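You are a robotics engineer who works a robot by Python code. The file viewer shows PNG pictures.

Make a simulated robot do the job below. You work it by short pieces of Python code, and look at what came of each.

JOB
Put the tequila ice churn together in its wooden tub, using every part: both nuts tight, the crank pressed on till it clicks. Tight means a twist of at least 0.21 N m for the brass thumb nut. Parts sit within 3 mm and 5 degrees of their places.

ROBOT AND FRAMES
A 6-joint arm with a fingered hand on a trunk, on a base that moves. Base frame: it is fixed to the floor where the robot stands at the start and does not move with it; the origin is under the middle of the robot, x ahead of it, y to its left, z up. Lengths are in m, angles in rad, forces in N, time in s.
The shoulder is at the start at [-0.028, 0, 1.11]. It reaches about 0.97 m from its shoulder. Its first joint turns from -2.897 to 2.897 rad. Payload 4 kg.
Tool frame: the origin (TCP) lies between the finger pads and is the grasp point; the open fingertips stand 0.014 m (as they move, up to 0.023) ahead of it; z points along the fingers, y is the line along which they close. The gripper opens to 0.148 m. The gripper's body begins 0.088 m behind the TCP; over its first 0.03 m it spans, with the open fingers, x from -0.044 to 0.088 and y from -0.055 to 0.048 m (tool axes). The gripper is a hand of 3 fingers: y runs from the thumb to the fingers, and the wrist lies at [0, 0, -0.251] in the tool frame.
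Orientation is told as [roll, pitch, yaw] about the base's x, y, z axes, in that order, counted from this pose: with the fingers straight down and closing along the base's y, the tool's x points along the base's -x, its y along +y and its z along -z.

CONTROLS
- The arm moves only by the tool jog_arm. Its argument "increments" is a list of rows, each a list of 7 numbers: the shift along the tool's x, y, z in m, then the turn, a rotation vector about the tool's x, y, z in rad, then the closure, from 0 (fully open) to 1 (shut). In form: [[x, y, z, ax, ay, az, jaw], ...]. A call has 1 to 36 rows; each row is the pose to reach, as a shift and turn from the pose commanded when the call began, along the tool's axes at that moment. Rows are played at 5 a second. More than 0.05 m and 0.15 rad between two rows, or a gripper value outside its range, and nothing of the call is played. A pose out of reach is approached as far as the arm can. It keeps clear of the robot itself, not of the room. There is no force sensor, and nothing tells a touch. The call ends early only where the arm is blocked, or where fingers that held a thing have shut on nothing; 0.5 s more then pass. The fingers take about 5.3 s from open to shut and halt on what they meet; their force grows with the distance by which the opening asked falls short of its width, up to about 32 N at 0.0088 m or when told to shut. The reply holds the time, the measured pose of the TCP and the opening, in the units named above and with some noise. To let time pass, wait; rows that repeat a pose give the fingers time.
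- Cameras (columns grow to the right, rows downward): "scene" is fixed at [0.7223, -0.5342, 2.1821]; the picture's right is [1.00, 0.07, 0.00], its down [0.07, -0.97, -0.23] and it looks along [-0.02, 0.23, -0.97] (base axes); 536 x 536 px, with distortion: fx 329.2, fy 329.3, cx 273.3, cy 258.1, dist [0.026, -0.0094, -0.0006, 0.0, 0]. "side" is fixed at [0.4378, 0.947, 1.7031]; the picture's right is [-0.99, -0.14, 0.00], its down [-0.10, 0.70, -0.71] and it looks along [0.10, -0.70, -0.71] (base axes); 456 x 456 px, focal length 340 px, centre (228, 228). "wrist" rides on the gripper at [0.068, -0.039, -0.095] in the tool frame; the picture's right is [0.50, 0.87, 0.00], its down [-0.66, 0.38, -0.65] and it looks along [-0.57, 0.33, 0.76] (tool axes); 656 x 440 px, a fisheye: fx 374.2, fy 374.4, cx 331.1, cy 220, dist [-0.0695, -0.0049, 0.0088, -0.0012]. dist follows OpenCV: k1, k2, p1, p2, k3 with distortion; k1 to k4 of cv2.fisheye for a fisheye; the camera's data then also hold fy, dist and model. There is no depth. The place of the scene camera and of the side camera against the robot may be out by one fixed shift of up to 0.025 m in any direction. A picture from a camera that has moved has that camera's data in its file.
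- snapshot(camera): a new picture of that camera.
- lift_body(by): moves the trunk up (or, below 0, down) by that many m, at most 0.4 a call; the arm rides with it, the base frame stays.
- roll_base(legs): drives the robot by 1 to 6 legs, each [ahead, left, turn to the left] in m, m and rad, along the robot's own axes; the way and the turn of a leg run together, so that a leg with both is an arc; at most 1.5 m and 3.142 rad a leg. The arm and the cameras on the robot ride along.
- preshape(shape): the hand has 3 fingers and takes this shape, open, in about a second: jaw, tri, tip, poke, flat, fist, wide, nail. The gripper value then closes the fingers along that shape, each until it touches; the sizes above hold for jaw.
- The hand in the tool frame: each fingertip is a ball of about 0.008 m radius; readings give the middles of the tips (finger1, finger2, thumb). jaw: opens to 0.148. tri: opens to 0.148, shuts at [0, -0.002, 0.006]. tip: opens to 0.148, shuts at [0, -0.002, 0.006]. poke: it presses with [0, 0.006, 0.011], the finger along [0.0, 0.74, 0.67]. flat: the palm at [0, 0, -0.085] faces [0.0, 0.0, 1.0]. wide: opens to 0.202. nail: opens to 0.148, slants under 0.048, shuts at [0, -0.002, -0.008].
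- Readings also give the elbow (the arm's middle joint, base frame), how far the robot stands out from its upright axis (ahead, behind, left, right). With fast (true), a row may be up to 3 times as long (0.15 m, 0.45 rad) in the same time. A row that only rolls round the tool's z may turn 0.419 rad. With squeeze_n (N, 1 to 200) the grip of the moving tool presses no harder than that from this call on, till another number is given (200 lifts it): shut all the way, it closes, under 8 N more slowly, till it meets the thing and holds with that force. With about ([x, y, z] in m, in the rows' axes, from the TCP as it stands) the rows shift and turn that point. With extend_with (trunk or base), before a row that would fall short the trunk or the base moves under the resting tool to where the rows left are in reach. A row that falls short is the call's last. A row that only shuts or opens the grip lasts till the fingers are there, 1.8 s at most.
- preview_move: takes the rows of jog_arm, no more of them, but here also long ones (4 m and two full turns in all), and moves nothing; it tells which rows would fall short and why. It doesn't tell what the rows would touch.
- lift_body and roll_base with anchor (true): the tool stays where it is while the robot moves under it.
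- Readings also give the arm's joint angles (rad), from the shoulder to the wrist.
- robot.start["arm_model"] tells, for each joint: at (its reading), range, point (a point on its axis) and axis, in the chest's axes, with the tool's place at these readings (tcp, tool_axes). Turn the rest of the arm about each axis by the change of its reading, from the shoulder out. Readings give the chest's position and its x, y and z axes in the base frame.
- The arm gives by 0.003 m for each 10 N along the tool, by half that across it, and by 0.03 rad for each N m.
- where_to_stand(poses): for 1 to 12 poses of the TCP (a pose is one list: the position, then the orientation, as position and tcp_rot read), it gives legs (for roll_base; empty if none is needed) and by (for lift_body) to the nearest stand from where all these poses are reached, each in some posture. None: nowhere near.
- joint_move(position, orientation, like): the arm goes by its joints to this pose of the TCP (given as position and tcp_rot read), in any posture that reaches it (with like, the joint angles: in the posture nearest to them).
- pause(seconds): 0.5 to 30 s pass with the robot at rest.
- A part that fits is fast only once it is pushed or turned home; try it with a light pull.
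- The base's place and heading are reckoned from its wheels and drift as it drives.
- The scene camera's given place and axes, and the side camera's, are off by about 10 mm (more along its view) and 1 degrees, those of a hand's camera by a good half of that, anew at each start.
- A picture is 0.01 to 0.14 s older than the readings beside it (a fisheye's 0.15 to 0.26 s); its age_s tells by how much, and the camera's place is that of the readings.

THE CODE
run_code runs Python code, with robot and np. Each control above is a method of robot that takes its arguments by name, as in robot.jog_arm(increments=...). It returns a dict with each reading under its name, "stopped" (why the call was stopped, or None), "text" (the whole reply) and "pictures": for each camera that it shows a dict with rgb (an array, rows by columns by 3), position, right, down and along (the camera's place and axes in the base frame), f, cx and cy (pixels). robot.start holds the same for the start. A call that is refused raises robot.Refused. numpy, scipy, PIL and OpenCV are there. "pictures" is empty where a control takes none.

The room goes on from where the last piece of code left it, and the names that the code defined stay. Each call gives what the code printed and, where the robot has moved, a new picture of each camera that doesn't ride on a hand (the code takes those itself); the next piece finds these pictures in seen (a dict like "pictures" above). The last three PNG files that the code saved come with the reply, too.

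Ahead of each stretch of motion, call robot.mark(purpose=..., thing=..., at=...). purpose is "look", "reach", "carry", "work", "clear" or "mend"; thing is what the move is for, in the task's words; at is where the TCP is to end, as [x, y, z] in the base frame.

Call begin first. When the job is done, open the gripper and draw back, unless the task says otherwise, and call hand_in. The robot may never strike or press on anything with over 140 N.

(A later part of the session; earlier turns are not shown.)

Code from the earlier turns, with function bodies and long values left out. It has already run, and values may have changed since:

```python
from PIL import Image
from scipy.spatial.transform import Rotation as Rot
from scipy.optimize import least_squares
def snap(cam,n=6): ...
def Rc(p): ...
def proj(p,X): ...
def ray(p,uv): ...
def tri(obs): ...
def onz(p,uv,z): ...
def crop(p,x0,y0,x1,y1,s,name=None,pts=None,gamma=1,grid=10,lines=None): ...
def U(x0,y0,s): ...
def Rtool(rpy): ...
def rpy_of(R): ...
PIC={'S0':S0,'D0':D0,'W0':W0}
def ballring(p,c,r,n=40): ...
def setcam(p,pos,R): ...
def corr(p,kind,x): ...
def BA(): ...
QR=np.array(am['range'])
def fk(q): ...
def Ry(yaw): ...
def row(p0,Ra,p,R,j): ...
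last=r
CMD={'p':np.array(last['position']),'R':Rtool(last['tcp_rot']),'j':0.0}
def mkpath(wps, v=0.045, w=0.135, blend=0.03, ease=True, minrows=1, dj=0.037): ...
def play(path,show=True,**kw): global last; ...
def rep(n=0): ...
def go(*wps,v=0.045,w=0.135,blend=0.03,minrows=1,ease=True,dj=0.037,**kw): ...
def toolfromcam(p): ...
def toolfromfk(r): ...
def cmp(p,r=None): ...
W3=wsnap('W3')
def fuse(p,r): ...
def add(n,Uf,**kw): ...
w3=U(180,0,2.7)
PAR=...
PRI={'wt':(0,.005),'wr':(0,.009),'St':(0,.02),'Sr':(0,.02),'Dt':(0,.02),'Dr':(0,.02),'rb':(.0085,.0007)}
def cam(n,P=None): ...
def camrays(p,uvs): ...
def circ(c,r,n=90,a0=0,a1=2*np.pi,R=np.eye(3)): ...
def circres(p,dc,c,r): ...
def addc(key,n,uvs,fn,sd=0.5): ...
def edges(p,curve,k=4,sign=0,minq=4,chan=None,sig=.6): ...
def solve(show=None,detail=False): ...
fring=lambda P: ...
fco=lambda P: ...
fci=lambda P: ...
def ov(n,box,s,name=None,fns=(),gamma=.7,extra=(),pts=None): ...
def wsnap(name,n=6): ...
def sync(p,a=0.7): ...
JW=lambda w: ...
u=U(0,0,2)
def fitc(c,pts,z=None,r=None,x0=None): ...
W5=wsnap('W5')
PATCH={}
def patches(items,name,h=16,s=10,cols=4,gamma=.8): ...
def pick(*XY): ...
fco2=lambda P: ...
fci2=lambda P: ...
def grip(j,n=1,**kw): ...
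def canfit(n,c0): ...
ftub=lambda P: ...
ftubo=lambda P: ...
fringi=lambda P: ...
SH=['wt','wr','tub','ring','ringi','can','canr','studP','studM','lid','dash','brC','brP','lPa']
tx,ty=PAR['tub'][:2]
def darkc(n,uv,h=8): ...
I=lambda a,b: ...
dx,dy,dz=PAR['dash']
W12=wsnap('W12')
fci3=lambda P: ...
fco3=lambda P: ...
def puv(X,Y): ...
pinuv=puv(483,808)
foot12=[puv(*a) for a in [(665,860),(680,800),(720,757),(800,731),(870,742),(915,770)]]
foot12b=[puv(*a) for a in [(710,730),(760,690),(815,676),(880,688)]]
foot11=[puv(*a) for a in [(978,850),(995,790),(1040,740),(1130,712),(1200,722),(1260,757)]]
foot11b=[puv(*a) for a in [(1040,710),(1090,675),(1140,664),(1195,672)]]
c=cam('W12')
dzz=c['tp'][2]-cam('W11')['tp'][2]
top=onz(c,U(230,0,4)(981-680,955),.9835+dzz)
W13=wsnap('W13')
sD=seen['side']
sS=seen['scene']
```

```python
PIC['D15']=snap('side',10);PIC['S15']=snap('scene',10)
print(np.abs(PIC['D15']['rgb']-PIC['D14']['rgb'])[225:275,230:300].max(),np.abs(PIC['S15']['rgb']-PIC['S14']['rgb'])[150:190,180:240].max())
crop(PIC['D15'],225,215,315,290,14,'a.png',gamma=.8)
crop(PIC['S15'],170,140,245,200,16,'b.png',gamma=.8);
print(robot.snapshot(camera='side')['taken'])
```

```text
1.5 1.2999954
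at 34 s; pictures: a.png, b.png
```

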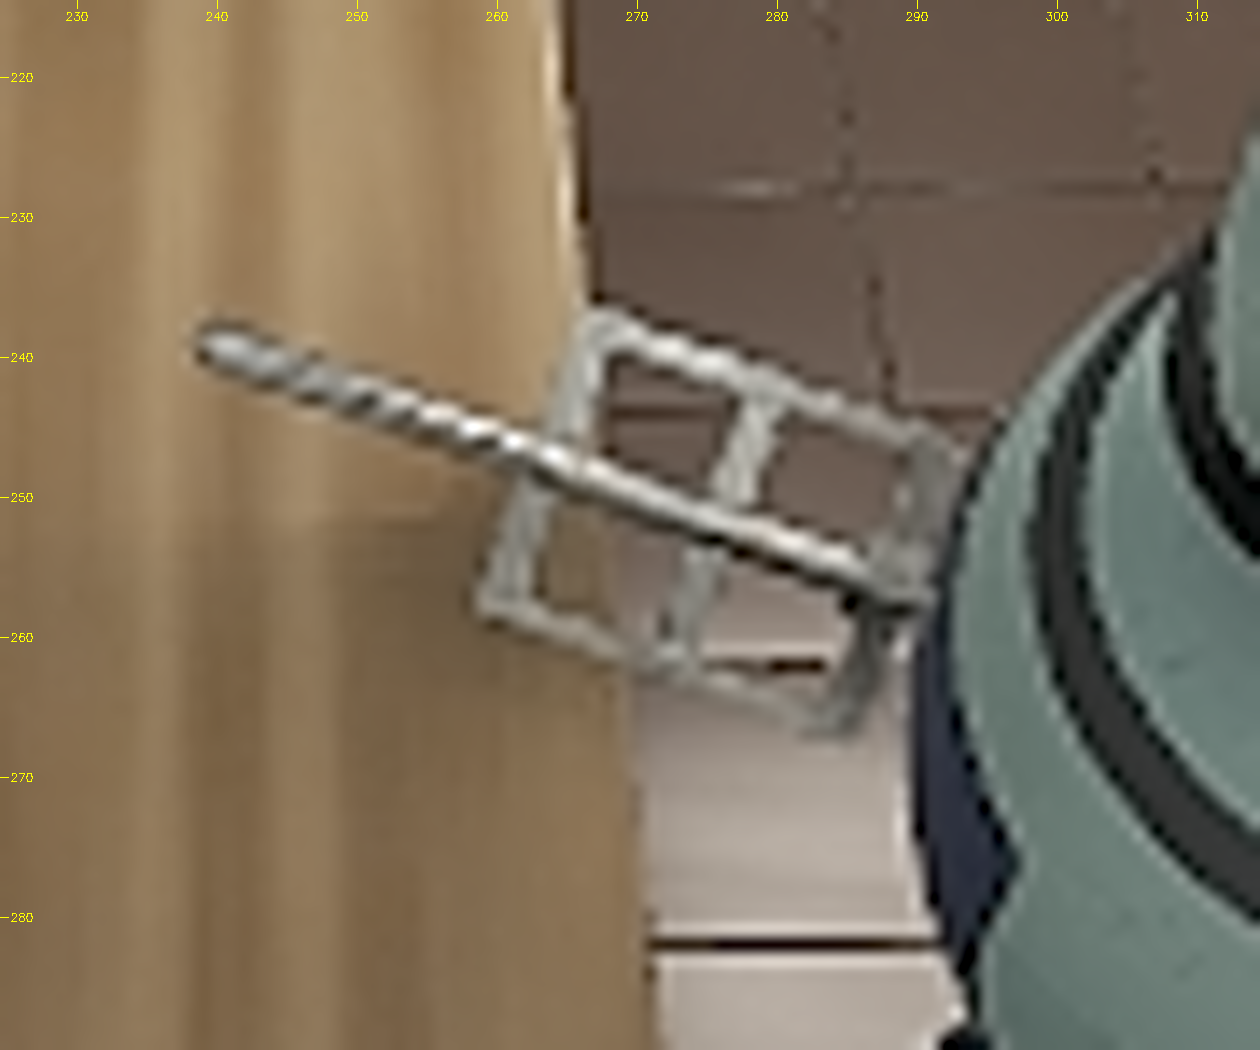

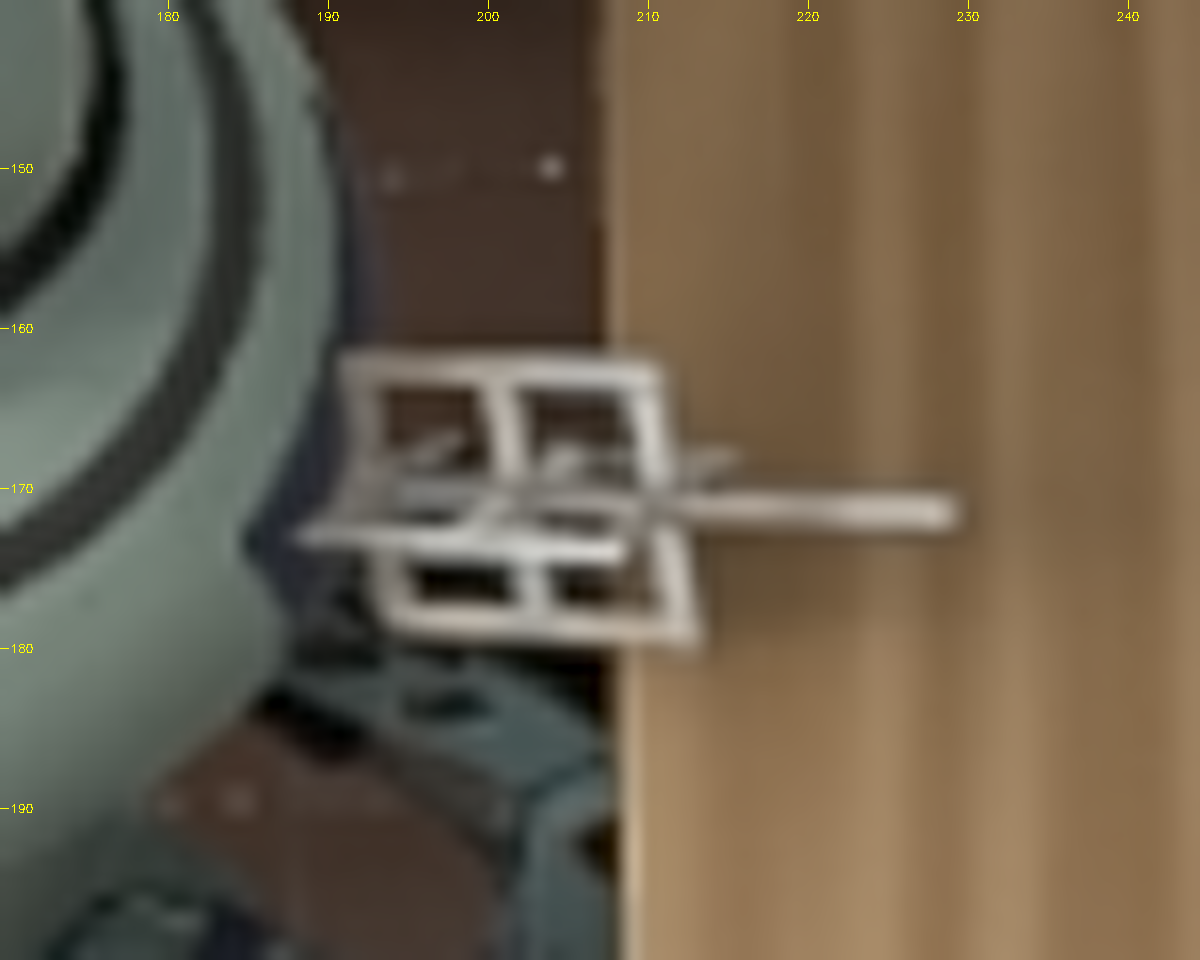

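```python
dd=U(225,215,14);ss=U(170,140,16);cD=cam('D15');cS=cam('S15')
Q={}
for k,(a,b) in {'tip':((197,345),(958,513)),'b1t':((490,605),(655,370)),'b1f':((835,725),(345,368)),'b3t':((598,322),(695,635)),'b3f':((950,455),(385,615)),'b2t':((520,455),(622,552)),'b2f':((925,595),(300,537))}.items():
    X,e=tri([(cD,dd(*a)),(cS,ss(*b))]);Q[k]=X;print(k,X,e)
ft=(Q['b1f']+Q['b3f'])/2;mt=(Q['b1t']+Q['b3t'])/2
ax=Q['tip']-ft;print('len',np.linalg.norm(ax),'blade len',np.linalg.norm(mt-ft),'width',np.linalg.norm(Q['b1t']-Q['b3t']));ax/=np.linalg.norm(ax);print(ax,ft,mt,np.degrees(np.arcsin(ax[2])),np.degrees(np.arctan2(ax[1],ax[0])))
# blade size from the earlier wrist views
c=cam('W11');ub=U(220,0,4)
for nm,a,b in [('L top',(92,325),(521,108)),('R top',(572,235),(711,68)),('L bot',(212,150),(568,48)),('R bot',(510,95),(693,29))]:
    X,e=tri([(c,ub(*a)),(cam('W10'),u(*b))]);print(nm,X,e,np.linalg.norm(X[:2]-PAR['dash'][:2]))
    for z in ([.8025,.806] if 'bot' in nm else [.89,.895,.9]): print('   ',z,np.linalg.norm(onz(c,ub(*a),z)[:2]-[.4793,.3689]))
```

```text
tip [0.5094 0.1732 0.8568] [array([ 0.3, -0. ]), array([ 0.4, -0. ])]
b1t [0.4259 0.2226 0.833 ] [array([ 2. , -0.2]), array([ 2.8, -0.1])]
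b1f [0.3381 0.2266 0.8103] [array([ 2.9, -0.4]), array([4., 0.])]
b3t [0.4222 0.1362 0.8389] [array([-2.5,  0.2]), array([-3.1,  0.1])]
b3f [0.3304 0.1459 0.8153] [array([-2.2,  0.3]), array([-2.8, -0. ])]
b2t [0.4222 0.1686 0.8273] [array([ 2.1, -0.2]), array([ 2.8, -0.1])]
b2f [0.321  0.1763 0.8013] [array([ 1.6, -0.2]), array([2.1, 0. ])]
len 0.18102759155165646 blade len 0.09299302276075803 width 0.0865998252367141
[ 0.9673 -0.0719  0.2433] [0.3343 0.1863 0.8128] [0.424  0.1794 0.836 ] 14.08396882079904 -4.252849148702083
L top [0.4709 0.3308 0.8997] [array([-1.3, -0.9]), array([1.6, 1.2])] 0.03807758960875799
    0.89 0.03856445687281987
    0.895 0.038324814572828755
    0.9 0.03819847222840397
R top [0.4321 0.3718 0.9427] [array([-1.1,  0.3]), array([ 1.5, -0.4])] 0.0467471707604073
    0.89 0.037872250432298096
    0.895 0.03863084819302935
    0.9 0.03943029939182393
L bot [0.4611 0.3341 0.8387] [array([-0.7, -0.5]), array([0.8, 0.7])] 0.03824381900627011
    0.8025 0.03753650385759142
    0.806 0.03754446636355113
R bot [0.4376 0.3737 0.8384] [array([-0.6,  0.1]), array([ 0.8, -0.2])] 0.04145444376517708
    0.8025 0.037759095284934284
    0.806 0.03817009017089222
at 34 s; pictures: none, as the robot has not moved
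```

```python
for k,(a,b) in {'tip':((197,345),(958,513)),'b1t':((520,455),(655,370)),'b1f':((925,595),(345,368)),'b2t':((598,322),(622,552)),'b2f':((950,455),(300,537)),'b4t':((490,605),(735,455))}.items():
    X,e=tri([(cD,dd(*a)),(cS,ss(*b))]);Q[k]=X;print(k,X,e)
mt=(Q['b2t']+Q['b4t'])/2
nz=lambda v:np.array(v,float)/np.linalg.norm(v)
print(nz(Q['tip']-mt),nz(Q['b2t']-Q['b2f']),nz(Q['b1t']-Q['b1f']),np.linalg.norm(Q['tip']-mt))
sx=nz(Q['tip']-mt+Q['b2t']-Q['b2f'])
CH_p=np.array([0.2014,0.2202,1.1144]);CH_R=Rot.from_matrix(np.array(last['chest axes']).T).as_matrix()
def ik(p,R,q0):
    idx=[0,1,3,4,5,6]
    def f(v):
        q=np.zeros(7);q[idx]=v;a,b,_=fk(q)
        return np.r_[CH_p+CH_R@a-p,0.3*Rot.from_matrix(CH_R@b@R.T).as_rotvec()]
    s=least_squares(f,np.array(q0)[idx]);q=np.zeros(7);q[idx]=s.x;return q,np.linalg.norm(s.fun)
def ikpath(path,q0=None,every=1):
    q=np.array(last['joint angles'] if q0 is None else q0)
    for i,(p,R,j) in enumerate(path):
        q,e=ik(p,R,q)
        if i%every==0 or i==len(path)-1: print(i,np.round(p,3),np.round(q,2),round(e,4),'wrist',np.round(p-0.251*R[:,2],3),'LIM' if ((q<QR[:,0]-1e-6)|(q>QR[:,1]+1e-6)).any() else '')
    return q
def side_R(s,ang,phi):
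    up=nz(np.array([0,0,1])-s*s[2]);lf=np.cross(up,s)
    d=np.cos(ang)*s+np.sin(ang)*(np.cos(phi)*up+np.sin(phi)*lf)
    z=-d;x=nz(s-z*(s@z));return np.array([x,np.cross(z,x),z]).T
CMD['p']=W13['tp'].copy();CMD['R']=W13['tR'].copy();CMD['j']=1.0
for ang,phi in [(78,-35),(78,-45),(85,-50),(78,50)]:
    Rg=side_R(sx,np.radians(ang),np.radians(phi));G=Q['tip']-0.038*sx;pg=G-Rg@[0,-0.004,0.006]
    pre=pg-0.06*Rg[:,2]
    print('---',ang,phi,pg,rpy_of(Rg))
    path=mkpath([([0.70,0.17,1.05],-0.9,0.93),(pre+[0.05,-0.01,0.09],Rot.from_matrix([Ry(-2.4),Rg]).mean().as_matrix(),0.7),(pre,Rg,JW(.056)),(pg,Rg,None)])
    ikpath(path,every=5)
    print(len(path),robot.preview_move(increments=[row(CMD['p'],CMD['R'],*a) for a in path])['text'])
```

```text
tip [0.5094 0.1732 0.8568] [array([ 0.3, -0. ]), array([ 0.4, -0. ])]
b1t [0.4264 0.204  0.8657] [array([ 0.9, -0.1]), array([ 1.2, -0. ])]
b1f [0.3298 0.2099 0.8387] [array([ 0.3, -0. ]), array([0.4, 0. ])]
b2t [0.4151 0.1517 0.8575] [array([-0.3,  0. ]), array([-0.4,  0. ])]
b2f [0.3237 0.1596 0.8337] [array([ 0.4, -0.1]), array([0.6, 0. ])]
b4t [0.4334 0.2074 0.8124] [array([-0.2,  0. ]), array([-0.3,  0. ])]
[ 0.966  -0.0712  0.2485] [ 0.9643 -0.0841  0.2509] [ 0.9615 -0.0586  0.2683] 0.08806015046226376
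--- 78 -35 [0.4727 0.1695 0.8501] [-0.591   0.0795 -3.1022]
0 [0.714 0.174 1.012] [ 0.11  0.27  0.    1.8   0.03  0.93 -1.04] 0.0 wrist [0.713 0.172 1.263] 
5 [0.659 0.16  1.036] [ 0.18  0.15  0.    1.9   0.08  1.01 -0.48] 0.0 wrist [0.673 0.146 1.286] 
10 [0.594 0.144 1.014] [ 0.33  0.09  0.    2.08  0.22  0.98 -0.06] 0.0 wrist [0.616 0.1   1.261] 
15 [0.53  0.129 0.991] [0.52 0.04 0.   2.28 0.39 0.91 0.28] 0.0 wrist [0.54  0.058 1.231] 
20 [0.472 0.161 0.863] [ 0.71  0.44  0.    2.48  0.91  0.74 -0.09] 0.0 wrist [0.461 0.02  1.071] 
21 [0.473 0.17  0.85 ] [ 0.69  0.48  0.    2.49  0.98  0.71 -0.14] 0.0 wrist [0.462 0.029 1.058] 
22 every row is in reach
fingertips at the last pose, as now bent (base frame): [[0.48, 0.169, 0.843], [0.469, 0.169, 0.845], [0.471, 0.18, 0.85]]
--- 78 -45 [0.473  0.1692 0.8489] [-0.7591  0.1021 -3.0738]
0 [0.714 0.174 1.012] [ 0.11  0.27  0.    1.8   0.03  0.93 -1.04] 0.0 wrist [0.713 0.172 1.263] 
5 [0.661 0.159 1.035] [ 0.19  0.17  0.    1.88  0.09  1.03 -0.52] 0.0 wrist [0.679 0.143 1.285] 
10 [0.599 0.14  1.012] [ 0.35  0.14  0.    2.04  0.24  1.03 -0.14] 0.0 wrist [0.628 0.088 1.255] 
15 [0.536 0.122 0.987] [0.55 0.11 0.   2.22 0.41 0.98 0.15] 0.0 wrist [0.554 0.035 1.221] 
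20 [0.475 0.133 0.892] [ 0.83  0.49  0.    2.33  0.74  1.   -0.05] 0.0 wrist [ 0.468 -0.041  1.073] 
22 [0.473 0.169 0.849] [ 0.75  0.59  0.    2.39  0.9   0.87 -0.18] 0.0 wrist [ 0.466 -0.004  1.03 ] 
23 every row is in reach
fingertips at the last pose, as now bent (base frame): [[0.48, 0.171, 0.842], [0.469, 0.17, 0.844], [0.471, 0.18, 0.851]]
--- 85 -50 [0.4724 0.1691 0.8482] [-0.8575  0.1958  3.1292]
0 [0.714 0.174 1.012] [ 0.11  0.27  0.    1.8   0.03  0.93 -1.04] 0.0 wrist [0.713 0.172 1.263] 
5 [0.658 0.157 1.034] [ 0.21  0.17  0.    1.88  0.12  1.04 -0.54] 0.0 wrist [0.677 0.136 1.283] 
10 [0.592 0.137 1.007] [ 0.39  0.14  0.    2.06  0.3   1.03 -0.2 ] 0.0 wrist [0.618 0.073 1.249] 
15 [0.527 0.118 0.98 ] [0.63 0.13 0.   2.26 0.5  0.98 0.04] 0.0 wrist [0.533 0.015 1.209] 
20 [0.469 0.129 0.888] [ 0.93  0.56  0.    2.34  0.82  1.06 -0.22] 0.0 wrist [ 0.434 -0.06   1.049] 
22 [0.472 0.169 0.848] [ 0.84  0.66  0.    2.4   0.98  0.95 -0.36] 0.0 wrist [ 0.438 -0.02   1.009] 
23 every row is in reach
fingertips at the last pose, as now bent (base frame): [[0.481, 0.171, 0.842], [0.469, 0.17, 0.843], [0.471, 0.18, 0.851]]
--- 78 50 [0.4723 0.1782 0.8543] [0.8431 0.1152 2.9   ]
0 [0.714 0.174 1.012] [ 0.11  0.27  0.    1.8   0.03  0.93 -1.04] 0.0 wrist [0.713 0.172 1.263] 
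5 [0.665 0.179 1.036] [ 0.07  0.07  0.    2.02 -0.07  0.82 -0.29] 0.0 wrist [0.643 0.195 1.286] 
10 [0.608 0.193 1.015] [-0.08 -0.05  0.    2.28 -0.39  0.67  0.77] 0.0 wrist [0.571 0.247 1.257] 
15 [0.552 0.207 0.993] [-0.28 -0.05  0.    2.42 -0.66  0.76  1.84] 0.0 wrist [0.526 0.3   1.224] 
20 [0.499 0.219 0.93 ] [-0.53  0.26  0.    2.46 -0.84  0.93  2.91] 0.0 wrist [0.503 0.378 1.124] 
24 [0.472 0.178 0.854] [-0.47  0.59  0.    2.45 -1.01  0.89  3.37] 0.0 wrist [0.499 0.365 1.02 ] LIM
25 would fall short: row 22, 23, 24, 25 (row 22: joint 6 at its end (1 is at the shoulder); short by 0.008 m and 0.052 rad; another posture of the arm reaches the last pose; with extend_with the robot looks for a place from which the rows are in reach)
fingertips at the last pose, as now bent (base frame): [[0.477, 0.168, 0.855], [0.467, 0.173, 0.853], [0.472, 0.178, 0.843]]
at 34 s; pictures: scene, side
```

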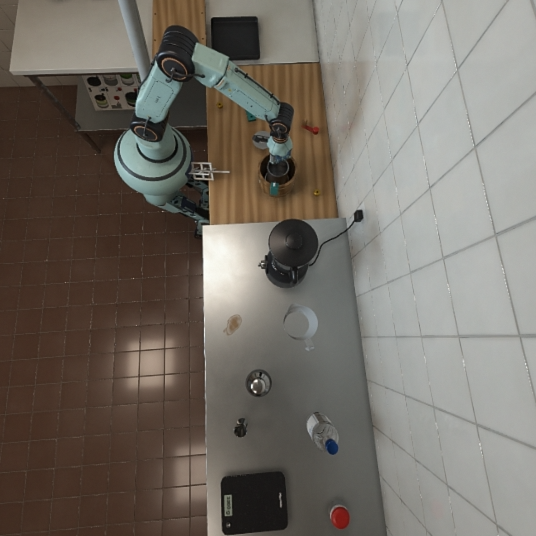

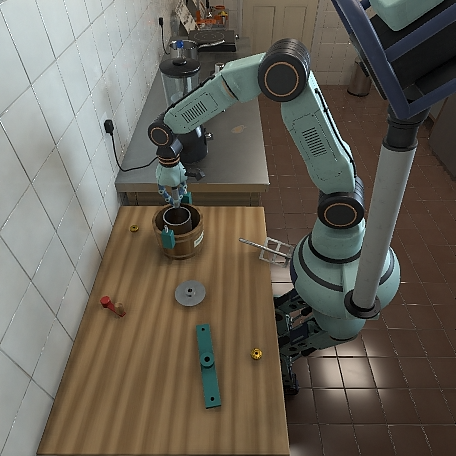

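```python
Rg=side_R(sx,np.radians(80),np.radians(-45));G=Q['tip']-0.038*sx;pg=G-Rg@[0,-0.004,0.006];pre=pg-0.06*Rg[:,2]
robot.mark(purpose='mend',thing='dasher',at=[float(a) for a in pg])
go(([0.70,0.17,1.05],-0.9,0.93),(pre+[0.05,-0.01,0.09],Rot.from_matrix([Ry(-2.4),Rg]).mean().as_matrix(),0.7),(pre,Rg,JW(.056)),v=0.022,w=0.125)
W16=wsnap('W16');cmp(W16);c=cam('W16')
crop(W16,0,0,656,440,2,'a.png',grid=50,gamma=.8,pts=proj(c,list(Q.values())+[mt,G]))
PIC['D16']=snap('side');PIC['S16']=snap('scene')
Image.fromarray(np.hstack([crop(PIC['D16'],225,200,325,300,7,pts=proj(cD,list(Q.values()))),crop(PIC['S16'],160,125,260,225,7,pts=proj(cS,list(Q.values())))])).save('b.png')
```

```text
rows 24 t 39.8 stopped None | cmd [0.4691 0.1276 0.892 ] [-0.7619  0.1274 -3.098 ] 0.622
  read [0.4682, 0.1268, 0.8927] [-0.762, 0.127, -3.096] w 0.0547 d mm [-0.9 -0.8  0.7] drot [0.0001 0.0004 0.002 ]
  tips [[0.0312, 0.0177, 0.0053], [-0.0306, 0.0182, 0.0059], [-0.0003, -0.0353, 0.0056]] q [0.878, 0.487, 0.0, 2.349, 0.749, 1.002, -0.099] trunk [-0.261, 0.056]
W16 fused [0.4675 0.1268 0.8927] [-0.7629  0.1286 -3.096 ] minus cmd mm [-1.5 -0.8  0.7] [ 0.001  -0.0011  0.0021]
 cam  [0.4666 0.1262 0.8923] [-0.7632  0.1299 -3.0947]
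 fk   [0.4678 0.1272 0.893 ] [-0.7634  0.1292 -3.0967]
 read [0.4682, 0.1268, 0.8927] [-0.762, 0.127, -3.096] chest [0.2013, 0.2202, 1.1144] [0.1454, 0.0007, 0.9894]
at 40 s; pictures: scene, side, a.png, b.png
```

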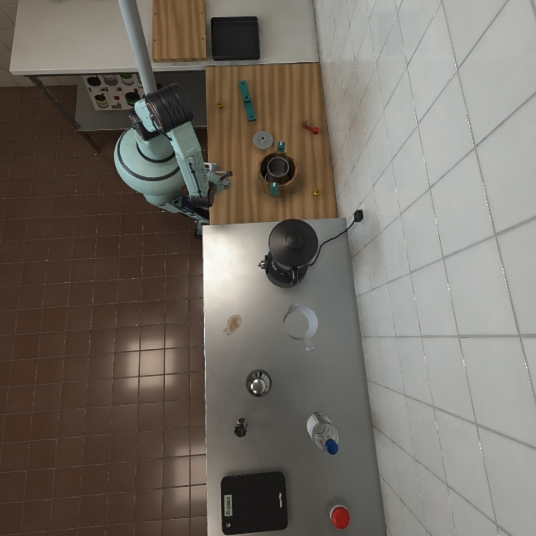

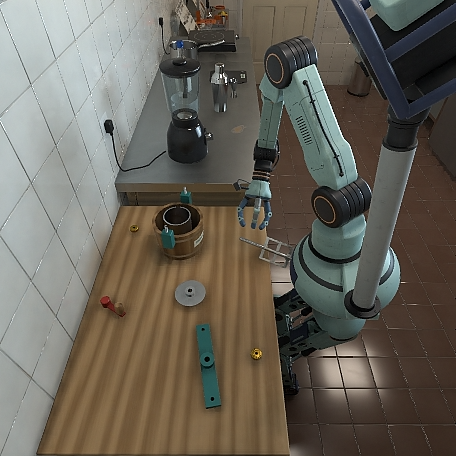

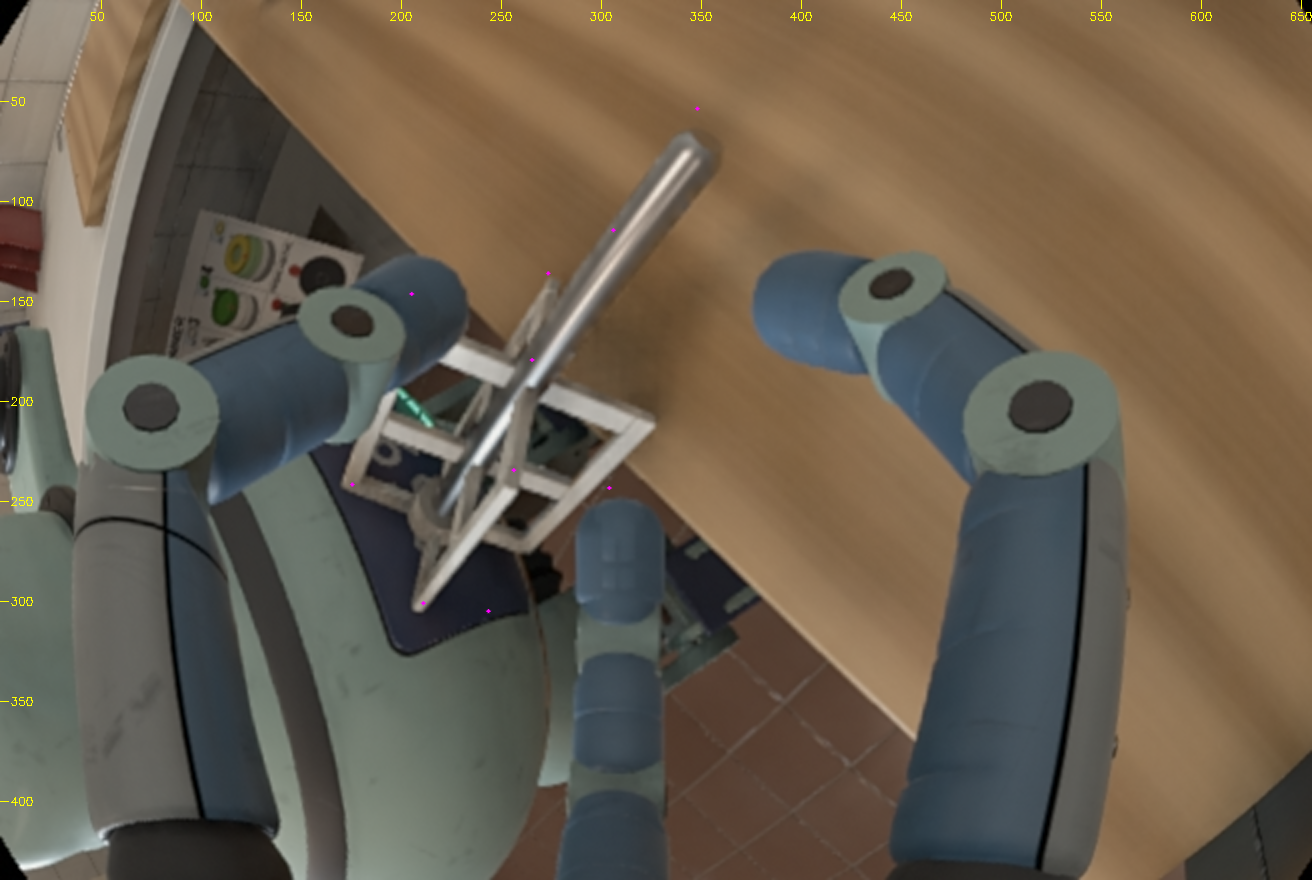

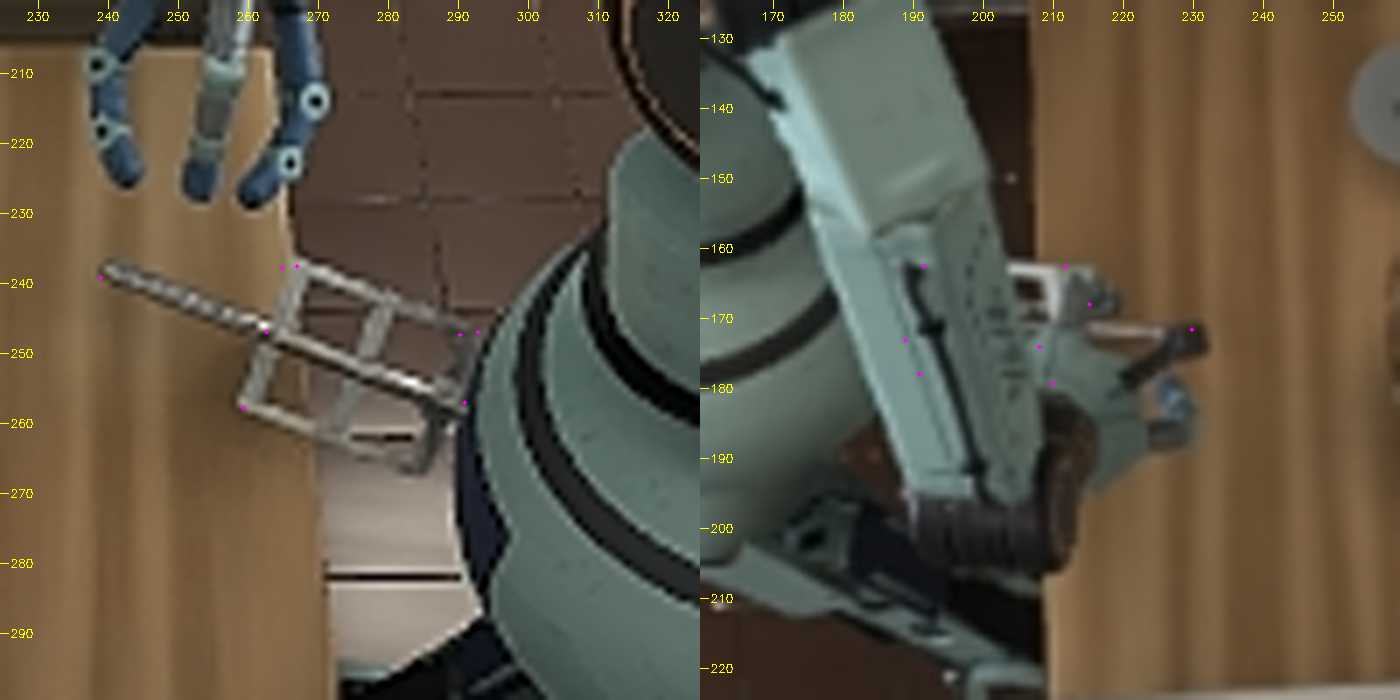

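```python
crop(W16,160,50,380,320,4.5,'a.png',grid=20,gamma=.8)
cD=cam('D16')
crop(PIC['D16'],225,205,315,280,14,'b.png',gamma=.8,lines=[ballring(cD,c['tp']+c['tR']@t,.0085) for t in c['tips']]);
```

```text
at 40 s; pictures: a.png, b.png
```

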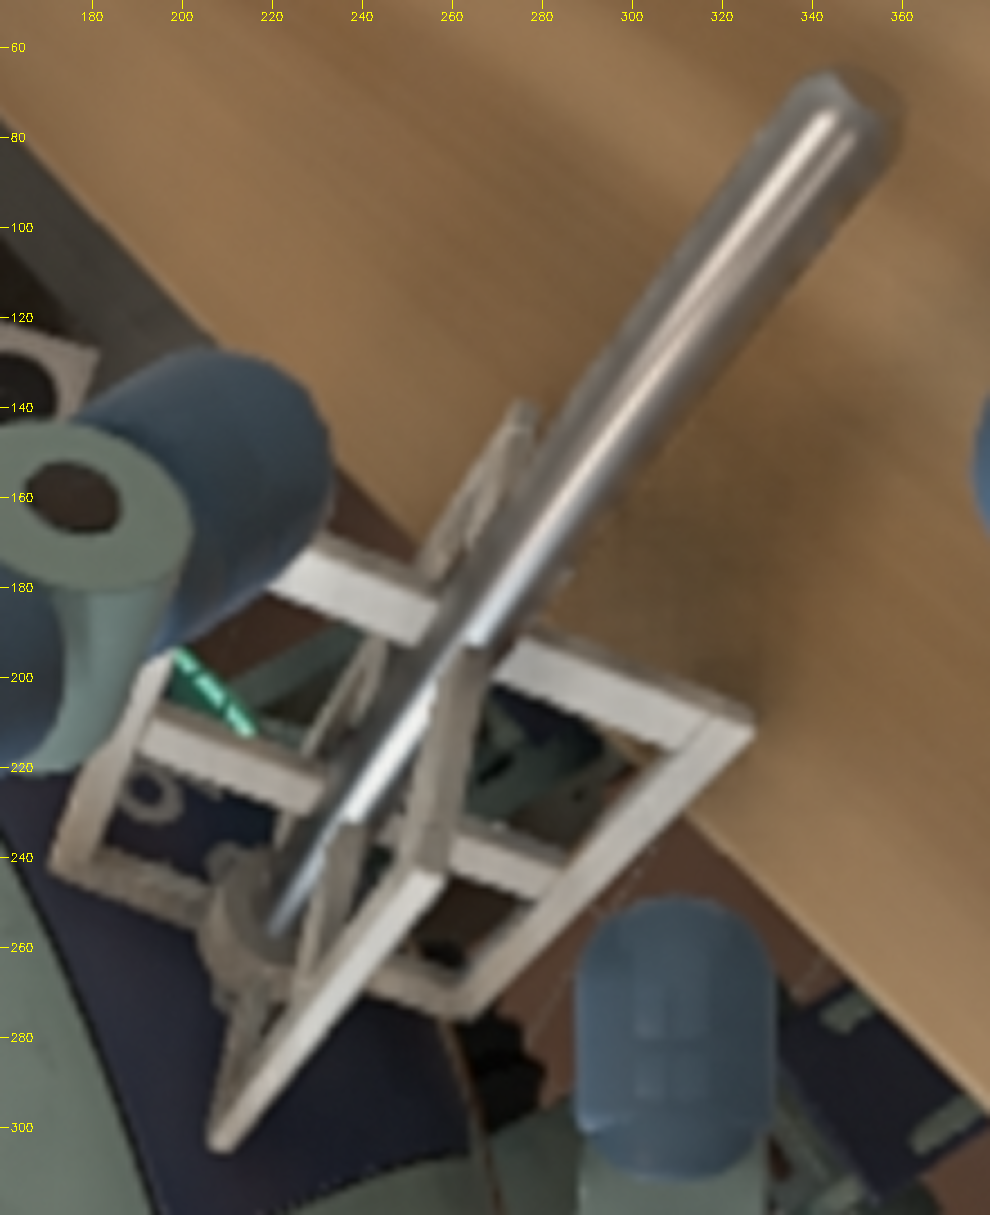

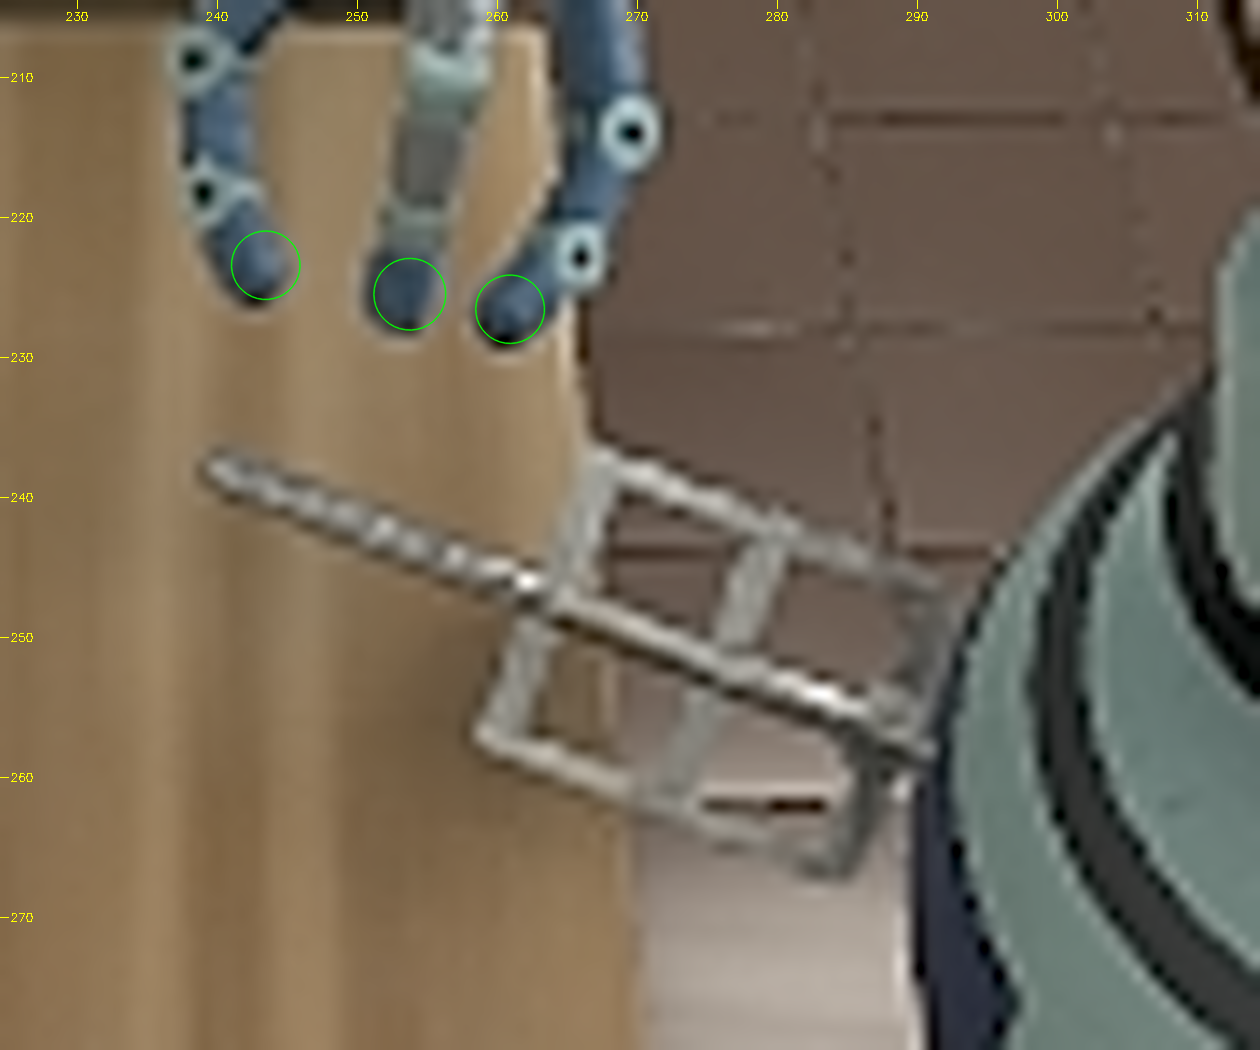

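```python
ww=U(160,50,4.5);dd=U(225,205,14)
def dmodel(rb,hb,H,h0=0.0):
    m={'tip':[0,0,H]}
    for i,a in zip('1234',[0,np.pi/2,np.pi,1.5*np.pi]):
        m['b'+i+'t']=[rb*np.cos(a),rb*np.sin(a),hb];m['b'+i+'f']=[rb*np.cos(a),rb*np.sin(a),h0]
    return {k:np.array(v) for k,v in m.items()}
ob=[(c,'tip',ww(868,92),1),(c,'b4t',ww(530,402),1),(c,'b3t',ww(752,722),1),(c,'b3f',ww(468,1015),1),(c,'b2t',ww(433,872),1),(c,'b2f',ww(219,1150),1),(c,'b1f',ww(48,866),1),
(cD,'tip',dd(205+6,464-3),.5),(cD,'b2t',dd(594+6,447-3),.5),(cD,'b4t',dd(476+6,740-3),.5),(cD,'b4f',dd(842+6,882-3),.5),(cD,'b2f',dd(965+6,590-3),.7)]
e1=nz(Q['b1t']-mt);e1=nz(e1-sx*(e1@sx));Rd=np.array([e1,np.cross(sx,e1),sx]).T
def f(v):
    m=dmodel(v[6],v[7],0.181,v[8]);R=Rot.from_rotvec(v[3:6]).as_matrix()@Rd
    return np.concatenate([(proj(cc,v[:3]+R@m[k])[0]-uv)/s for cc,k,uv,s in ob])
s=least_squares(f,np.r_[Q['tip']-.181*sx,0,0,0,.038,.096,0]);print(s.x,np.round(s.fun,1))
Rd2=Rot.from_rotvec(s.x[3:6]).as_matrix()@Rd;sx2=Rd2[:,2];tip2=s.x[:3]+.181*sx2;print(tip2,sx2)
DM=dmodel(s.x[6],s.x[7],.181,s.x[8]);print({k:s.x[:3]+Rd2@v for k,v in DM.items()})
Rg=side_R(sx2,np.radians(82),np.radians(-45));G=tip2-0.038*sx2;pg=G-Rg@[0,-0.004,0.005];print(pg,rpy_of(Rg),ik(pg,Rg,last['joint angles']))
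```

```text
[ 0.3317  0.1868  0.8124 -0.0184  0.0004 -0.0442  0.0386  0.0961 -0.0008] [ 0.2 -0.3 -0.3  0.5  0.7 -0.4  0.2 -0.5 -0.2  0.1 -0.6 -0.   0.4 -0.3  1.3  0.1 -0.1 -0.5  0.6 -0.4  1.1 -0.  -0.3 -0.3]
[0.5056 0.1658 0.8579] [ 0.961  -0.1158  0.2512]
{'tip': array([0.5056, 0.1658, 0.8579]), 'b1t': array([0.4198, 0.2015, 0.8649]), 'b1f': array([0.3266, 0.2127, 0.8405]), 'b2t': array([0.4143, 0.1474, 0.8609]), 'b2f': array([0.3211, 0.1586, 0.8366]), 'b3t': array([0.4283, 0.1498, 0.8083]), 'b3f': array([0.3352, 0.161 , 0.7839]), 'b4t': array([0.4338, 0.2039, 0.8122]), 'b4f': array([0.3407, 0.2151, 0.7879])}
[0.4688 0.1639 0.8492] [-0.7651  0.1541  3.1214] (array([ 0.8204,  0.5965,  0.    ,  2.4415,  0.9933,  0.8673, -0.2991]), np.float64(1.1439173418055035e-13))
at 40 s; pictures: none, as the robot has not moved
```

```python
sync(W16,0.9)
go((pg-0.025*Rg[:,2],Rg,JW(.05)),(pg,Rg,JW(.042)),v=0.018,blend=.01)
W17=wsnap('W17');c=cam('W17')
DP=np.array([s.x[:3]+Rd2@v for v in DM.values()])
crop(W17,0,0,656,440,2,'a.png',grid=50,gamma=.8,pts=proj(c,list(DP)+[G]))
PIC['D17']=snap('side')
crop(PIC['D17'],225,205,315,280,12,'b.png',gamma=.8,pts=proj(cD,DP));
```

```text
rows 5 t 41.3 stopped None | cmd [0.4688 0.1639 0.8492] [-0.7651  0.1541  3.1214] 0.716
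  read [0.469, 0.1635, 0.8494] [-0.766, 0.15, 3.119] w 0.0398 d mm [ 0.2 -0.4  0.2] drot [ 0.0009  0.0041 -0.0023]
  tips [[0.0228, 0.0126, 0.0061], [-0.0227, 0.0135, 0.0047], [0.0005, -0.0281, 0.0063]] q [0.82, 0.599, 0.0, 2.44, 0.995, 0.867, -0.297] trunk [-0.261, 0.056]
W17 fused [0.4693 0.1633 0.8488] [-0.7663  0.1511  3.1185] minus cmd mm [ 0.5 -0.5 -0.4] [ 0.0012  0.003  -0.0027]
at 41 s; pictures: scene, side, a.png, b.png
```

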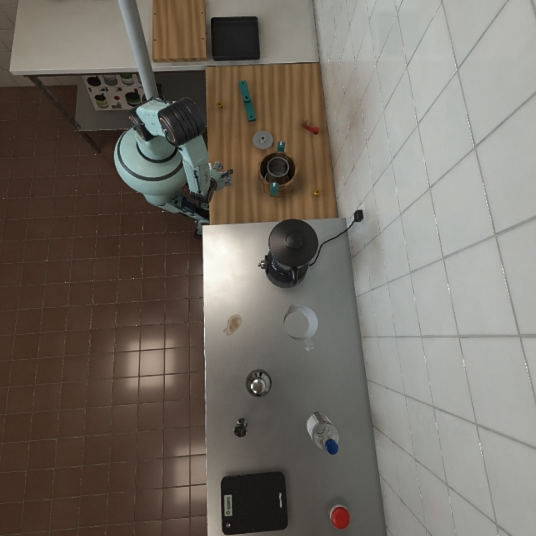

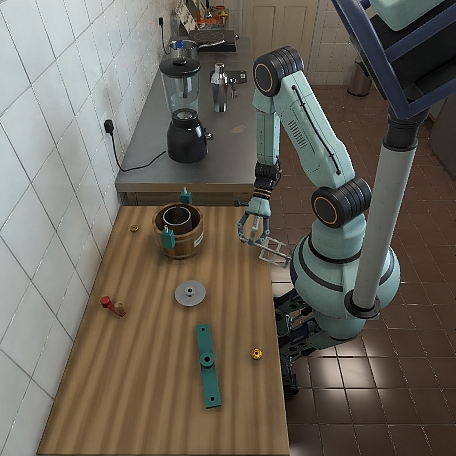

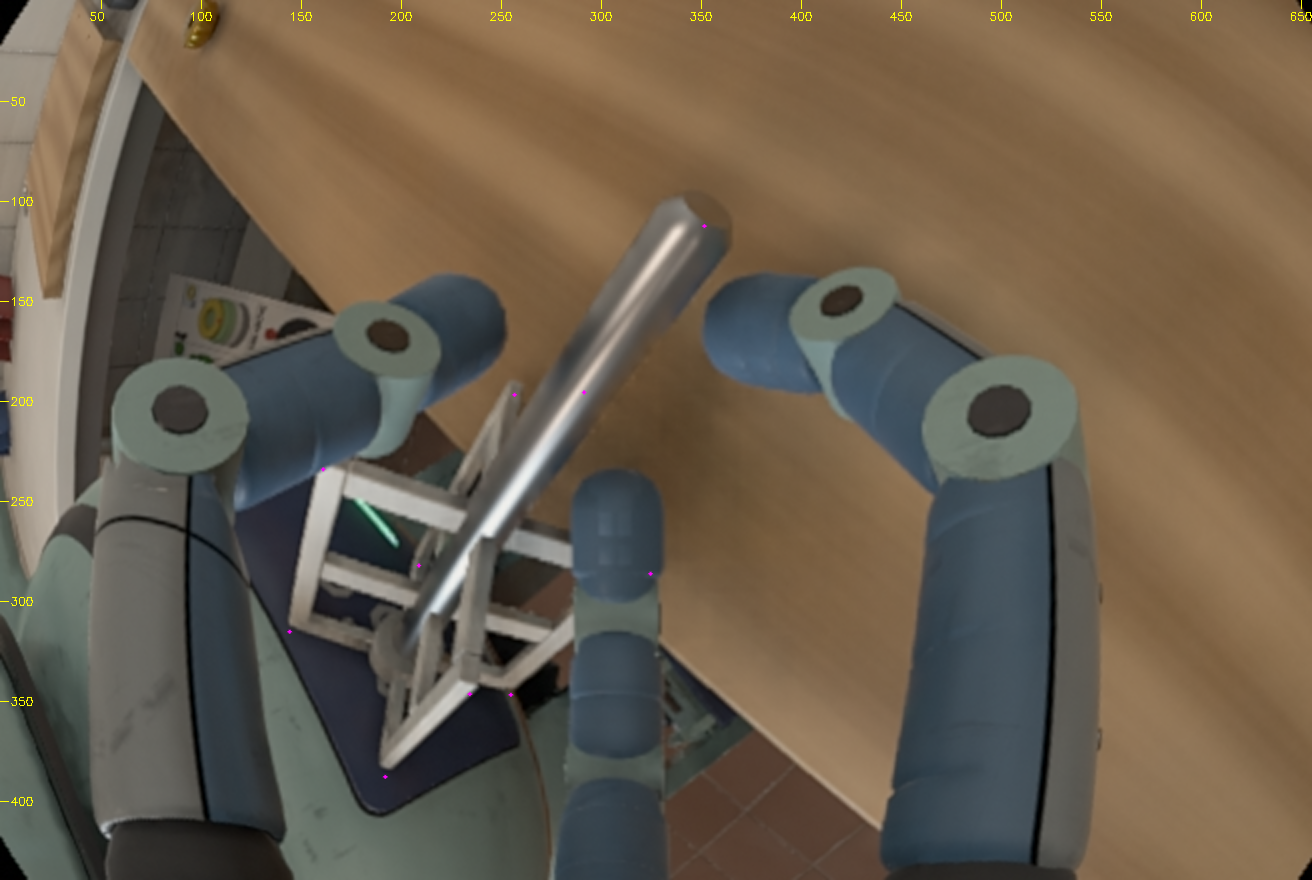

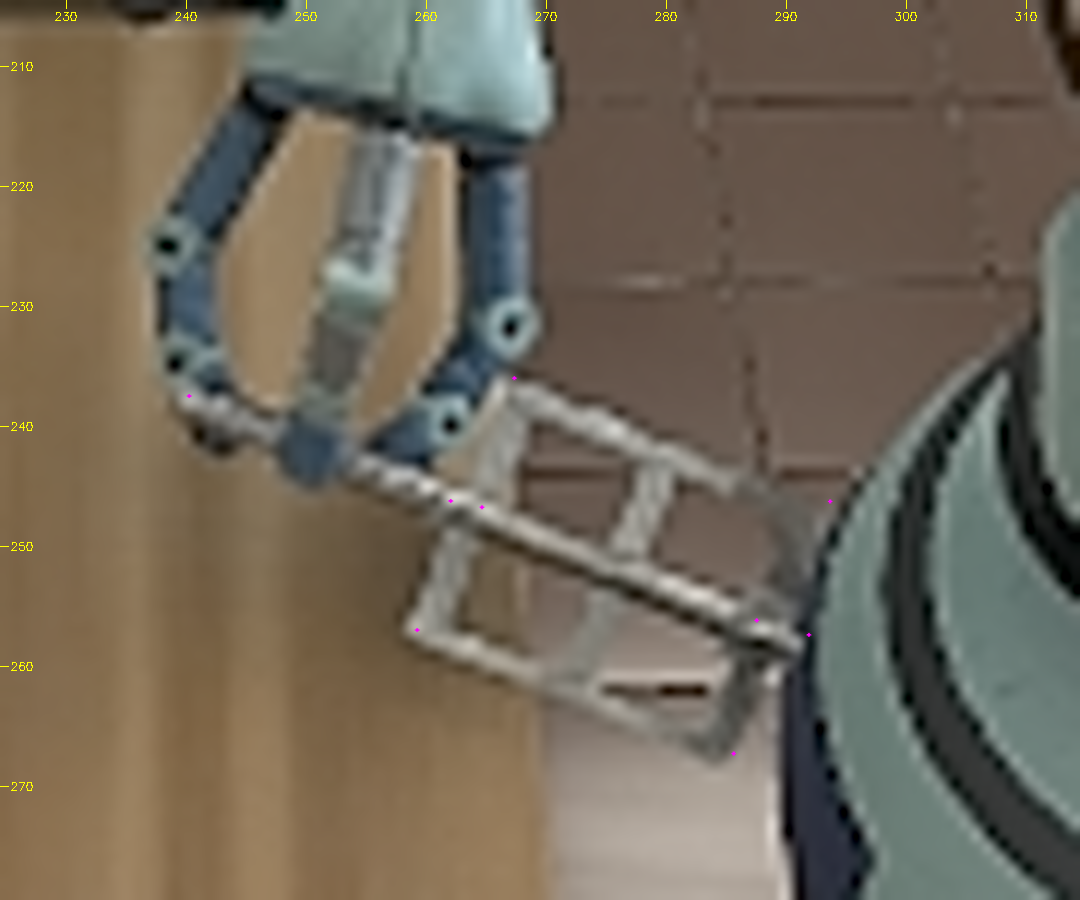

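```python
grip(JW(.005),squeeze_n=14)
W18=wsnap('W18');c=cam('W18')
crop(W18,0,0,656,440,2,'a.png',grid=50,gamma=.8,pts=proj(c,list(DP)+[G]))
PIC['D18']=snap('side')
crop(PIC['D18'],225,205,315,280,12,'b.png',gamma=.8,pts=proj(cD,DP));
```

```text
rows 1 t 42.6 stopped None | cmd [0.4688 0.1639 0.8492] [-0.7651  0.1541  3.1214] 0.966
  read [0.4687, 0.1632, 0.8494] [-0.766, 0.15, 3.119] w 0.0156 d mm [-0.1 -0.7  0.2] drot [ 0.0009  0.0041 -0.0023]
  tips [[0.0071, 0.0065, 0.003], [-0.0068, 0.0068, 0.0027], [0.0009, -0.0141, 0.0049]] q [0.822, 0.599, 0.0, 2.44, 0.993, 0.867, -0.297] trunk [-0.261, 0.056]
W18 fused [0.469  0.1629 0.8488] [-0.7662  0.151   3.1186] minus cmd mm [ 0.2 -0.9 -0.4] [ 0.0011  0.003  -0.0027]
at 43 s; pictures: scene, side, a.png, b.png
```

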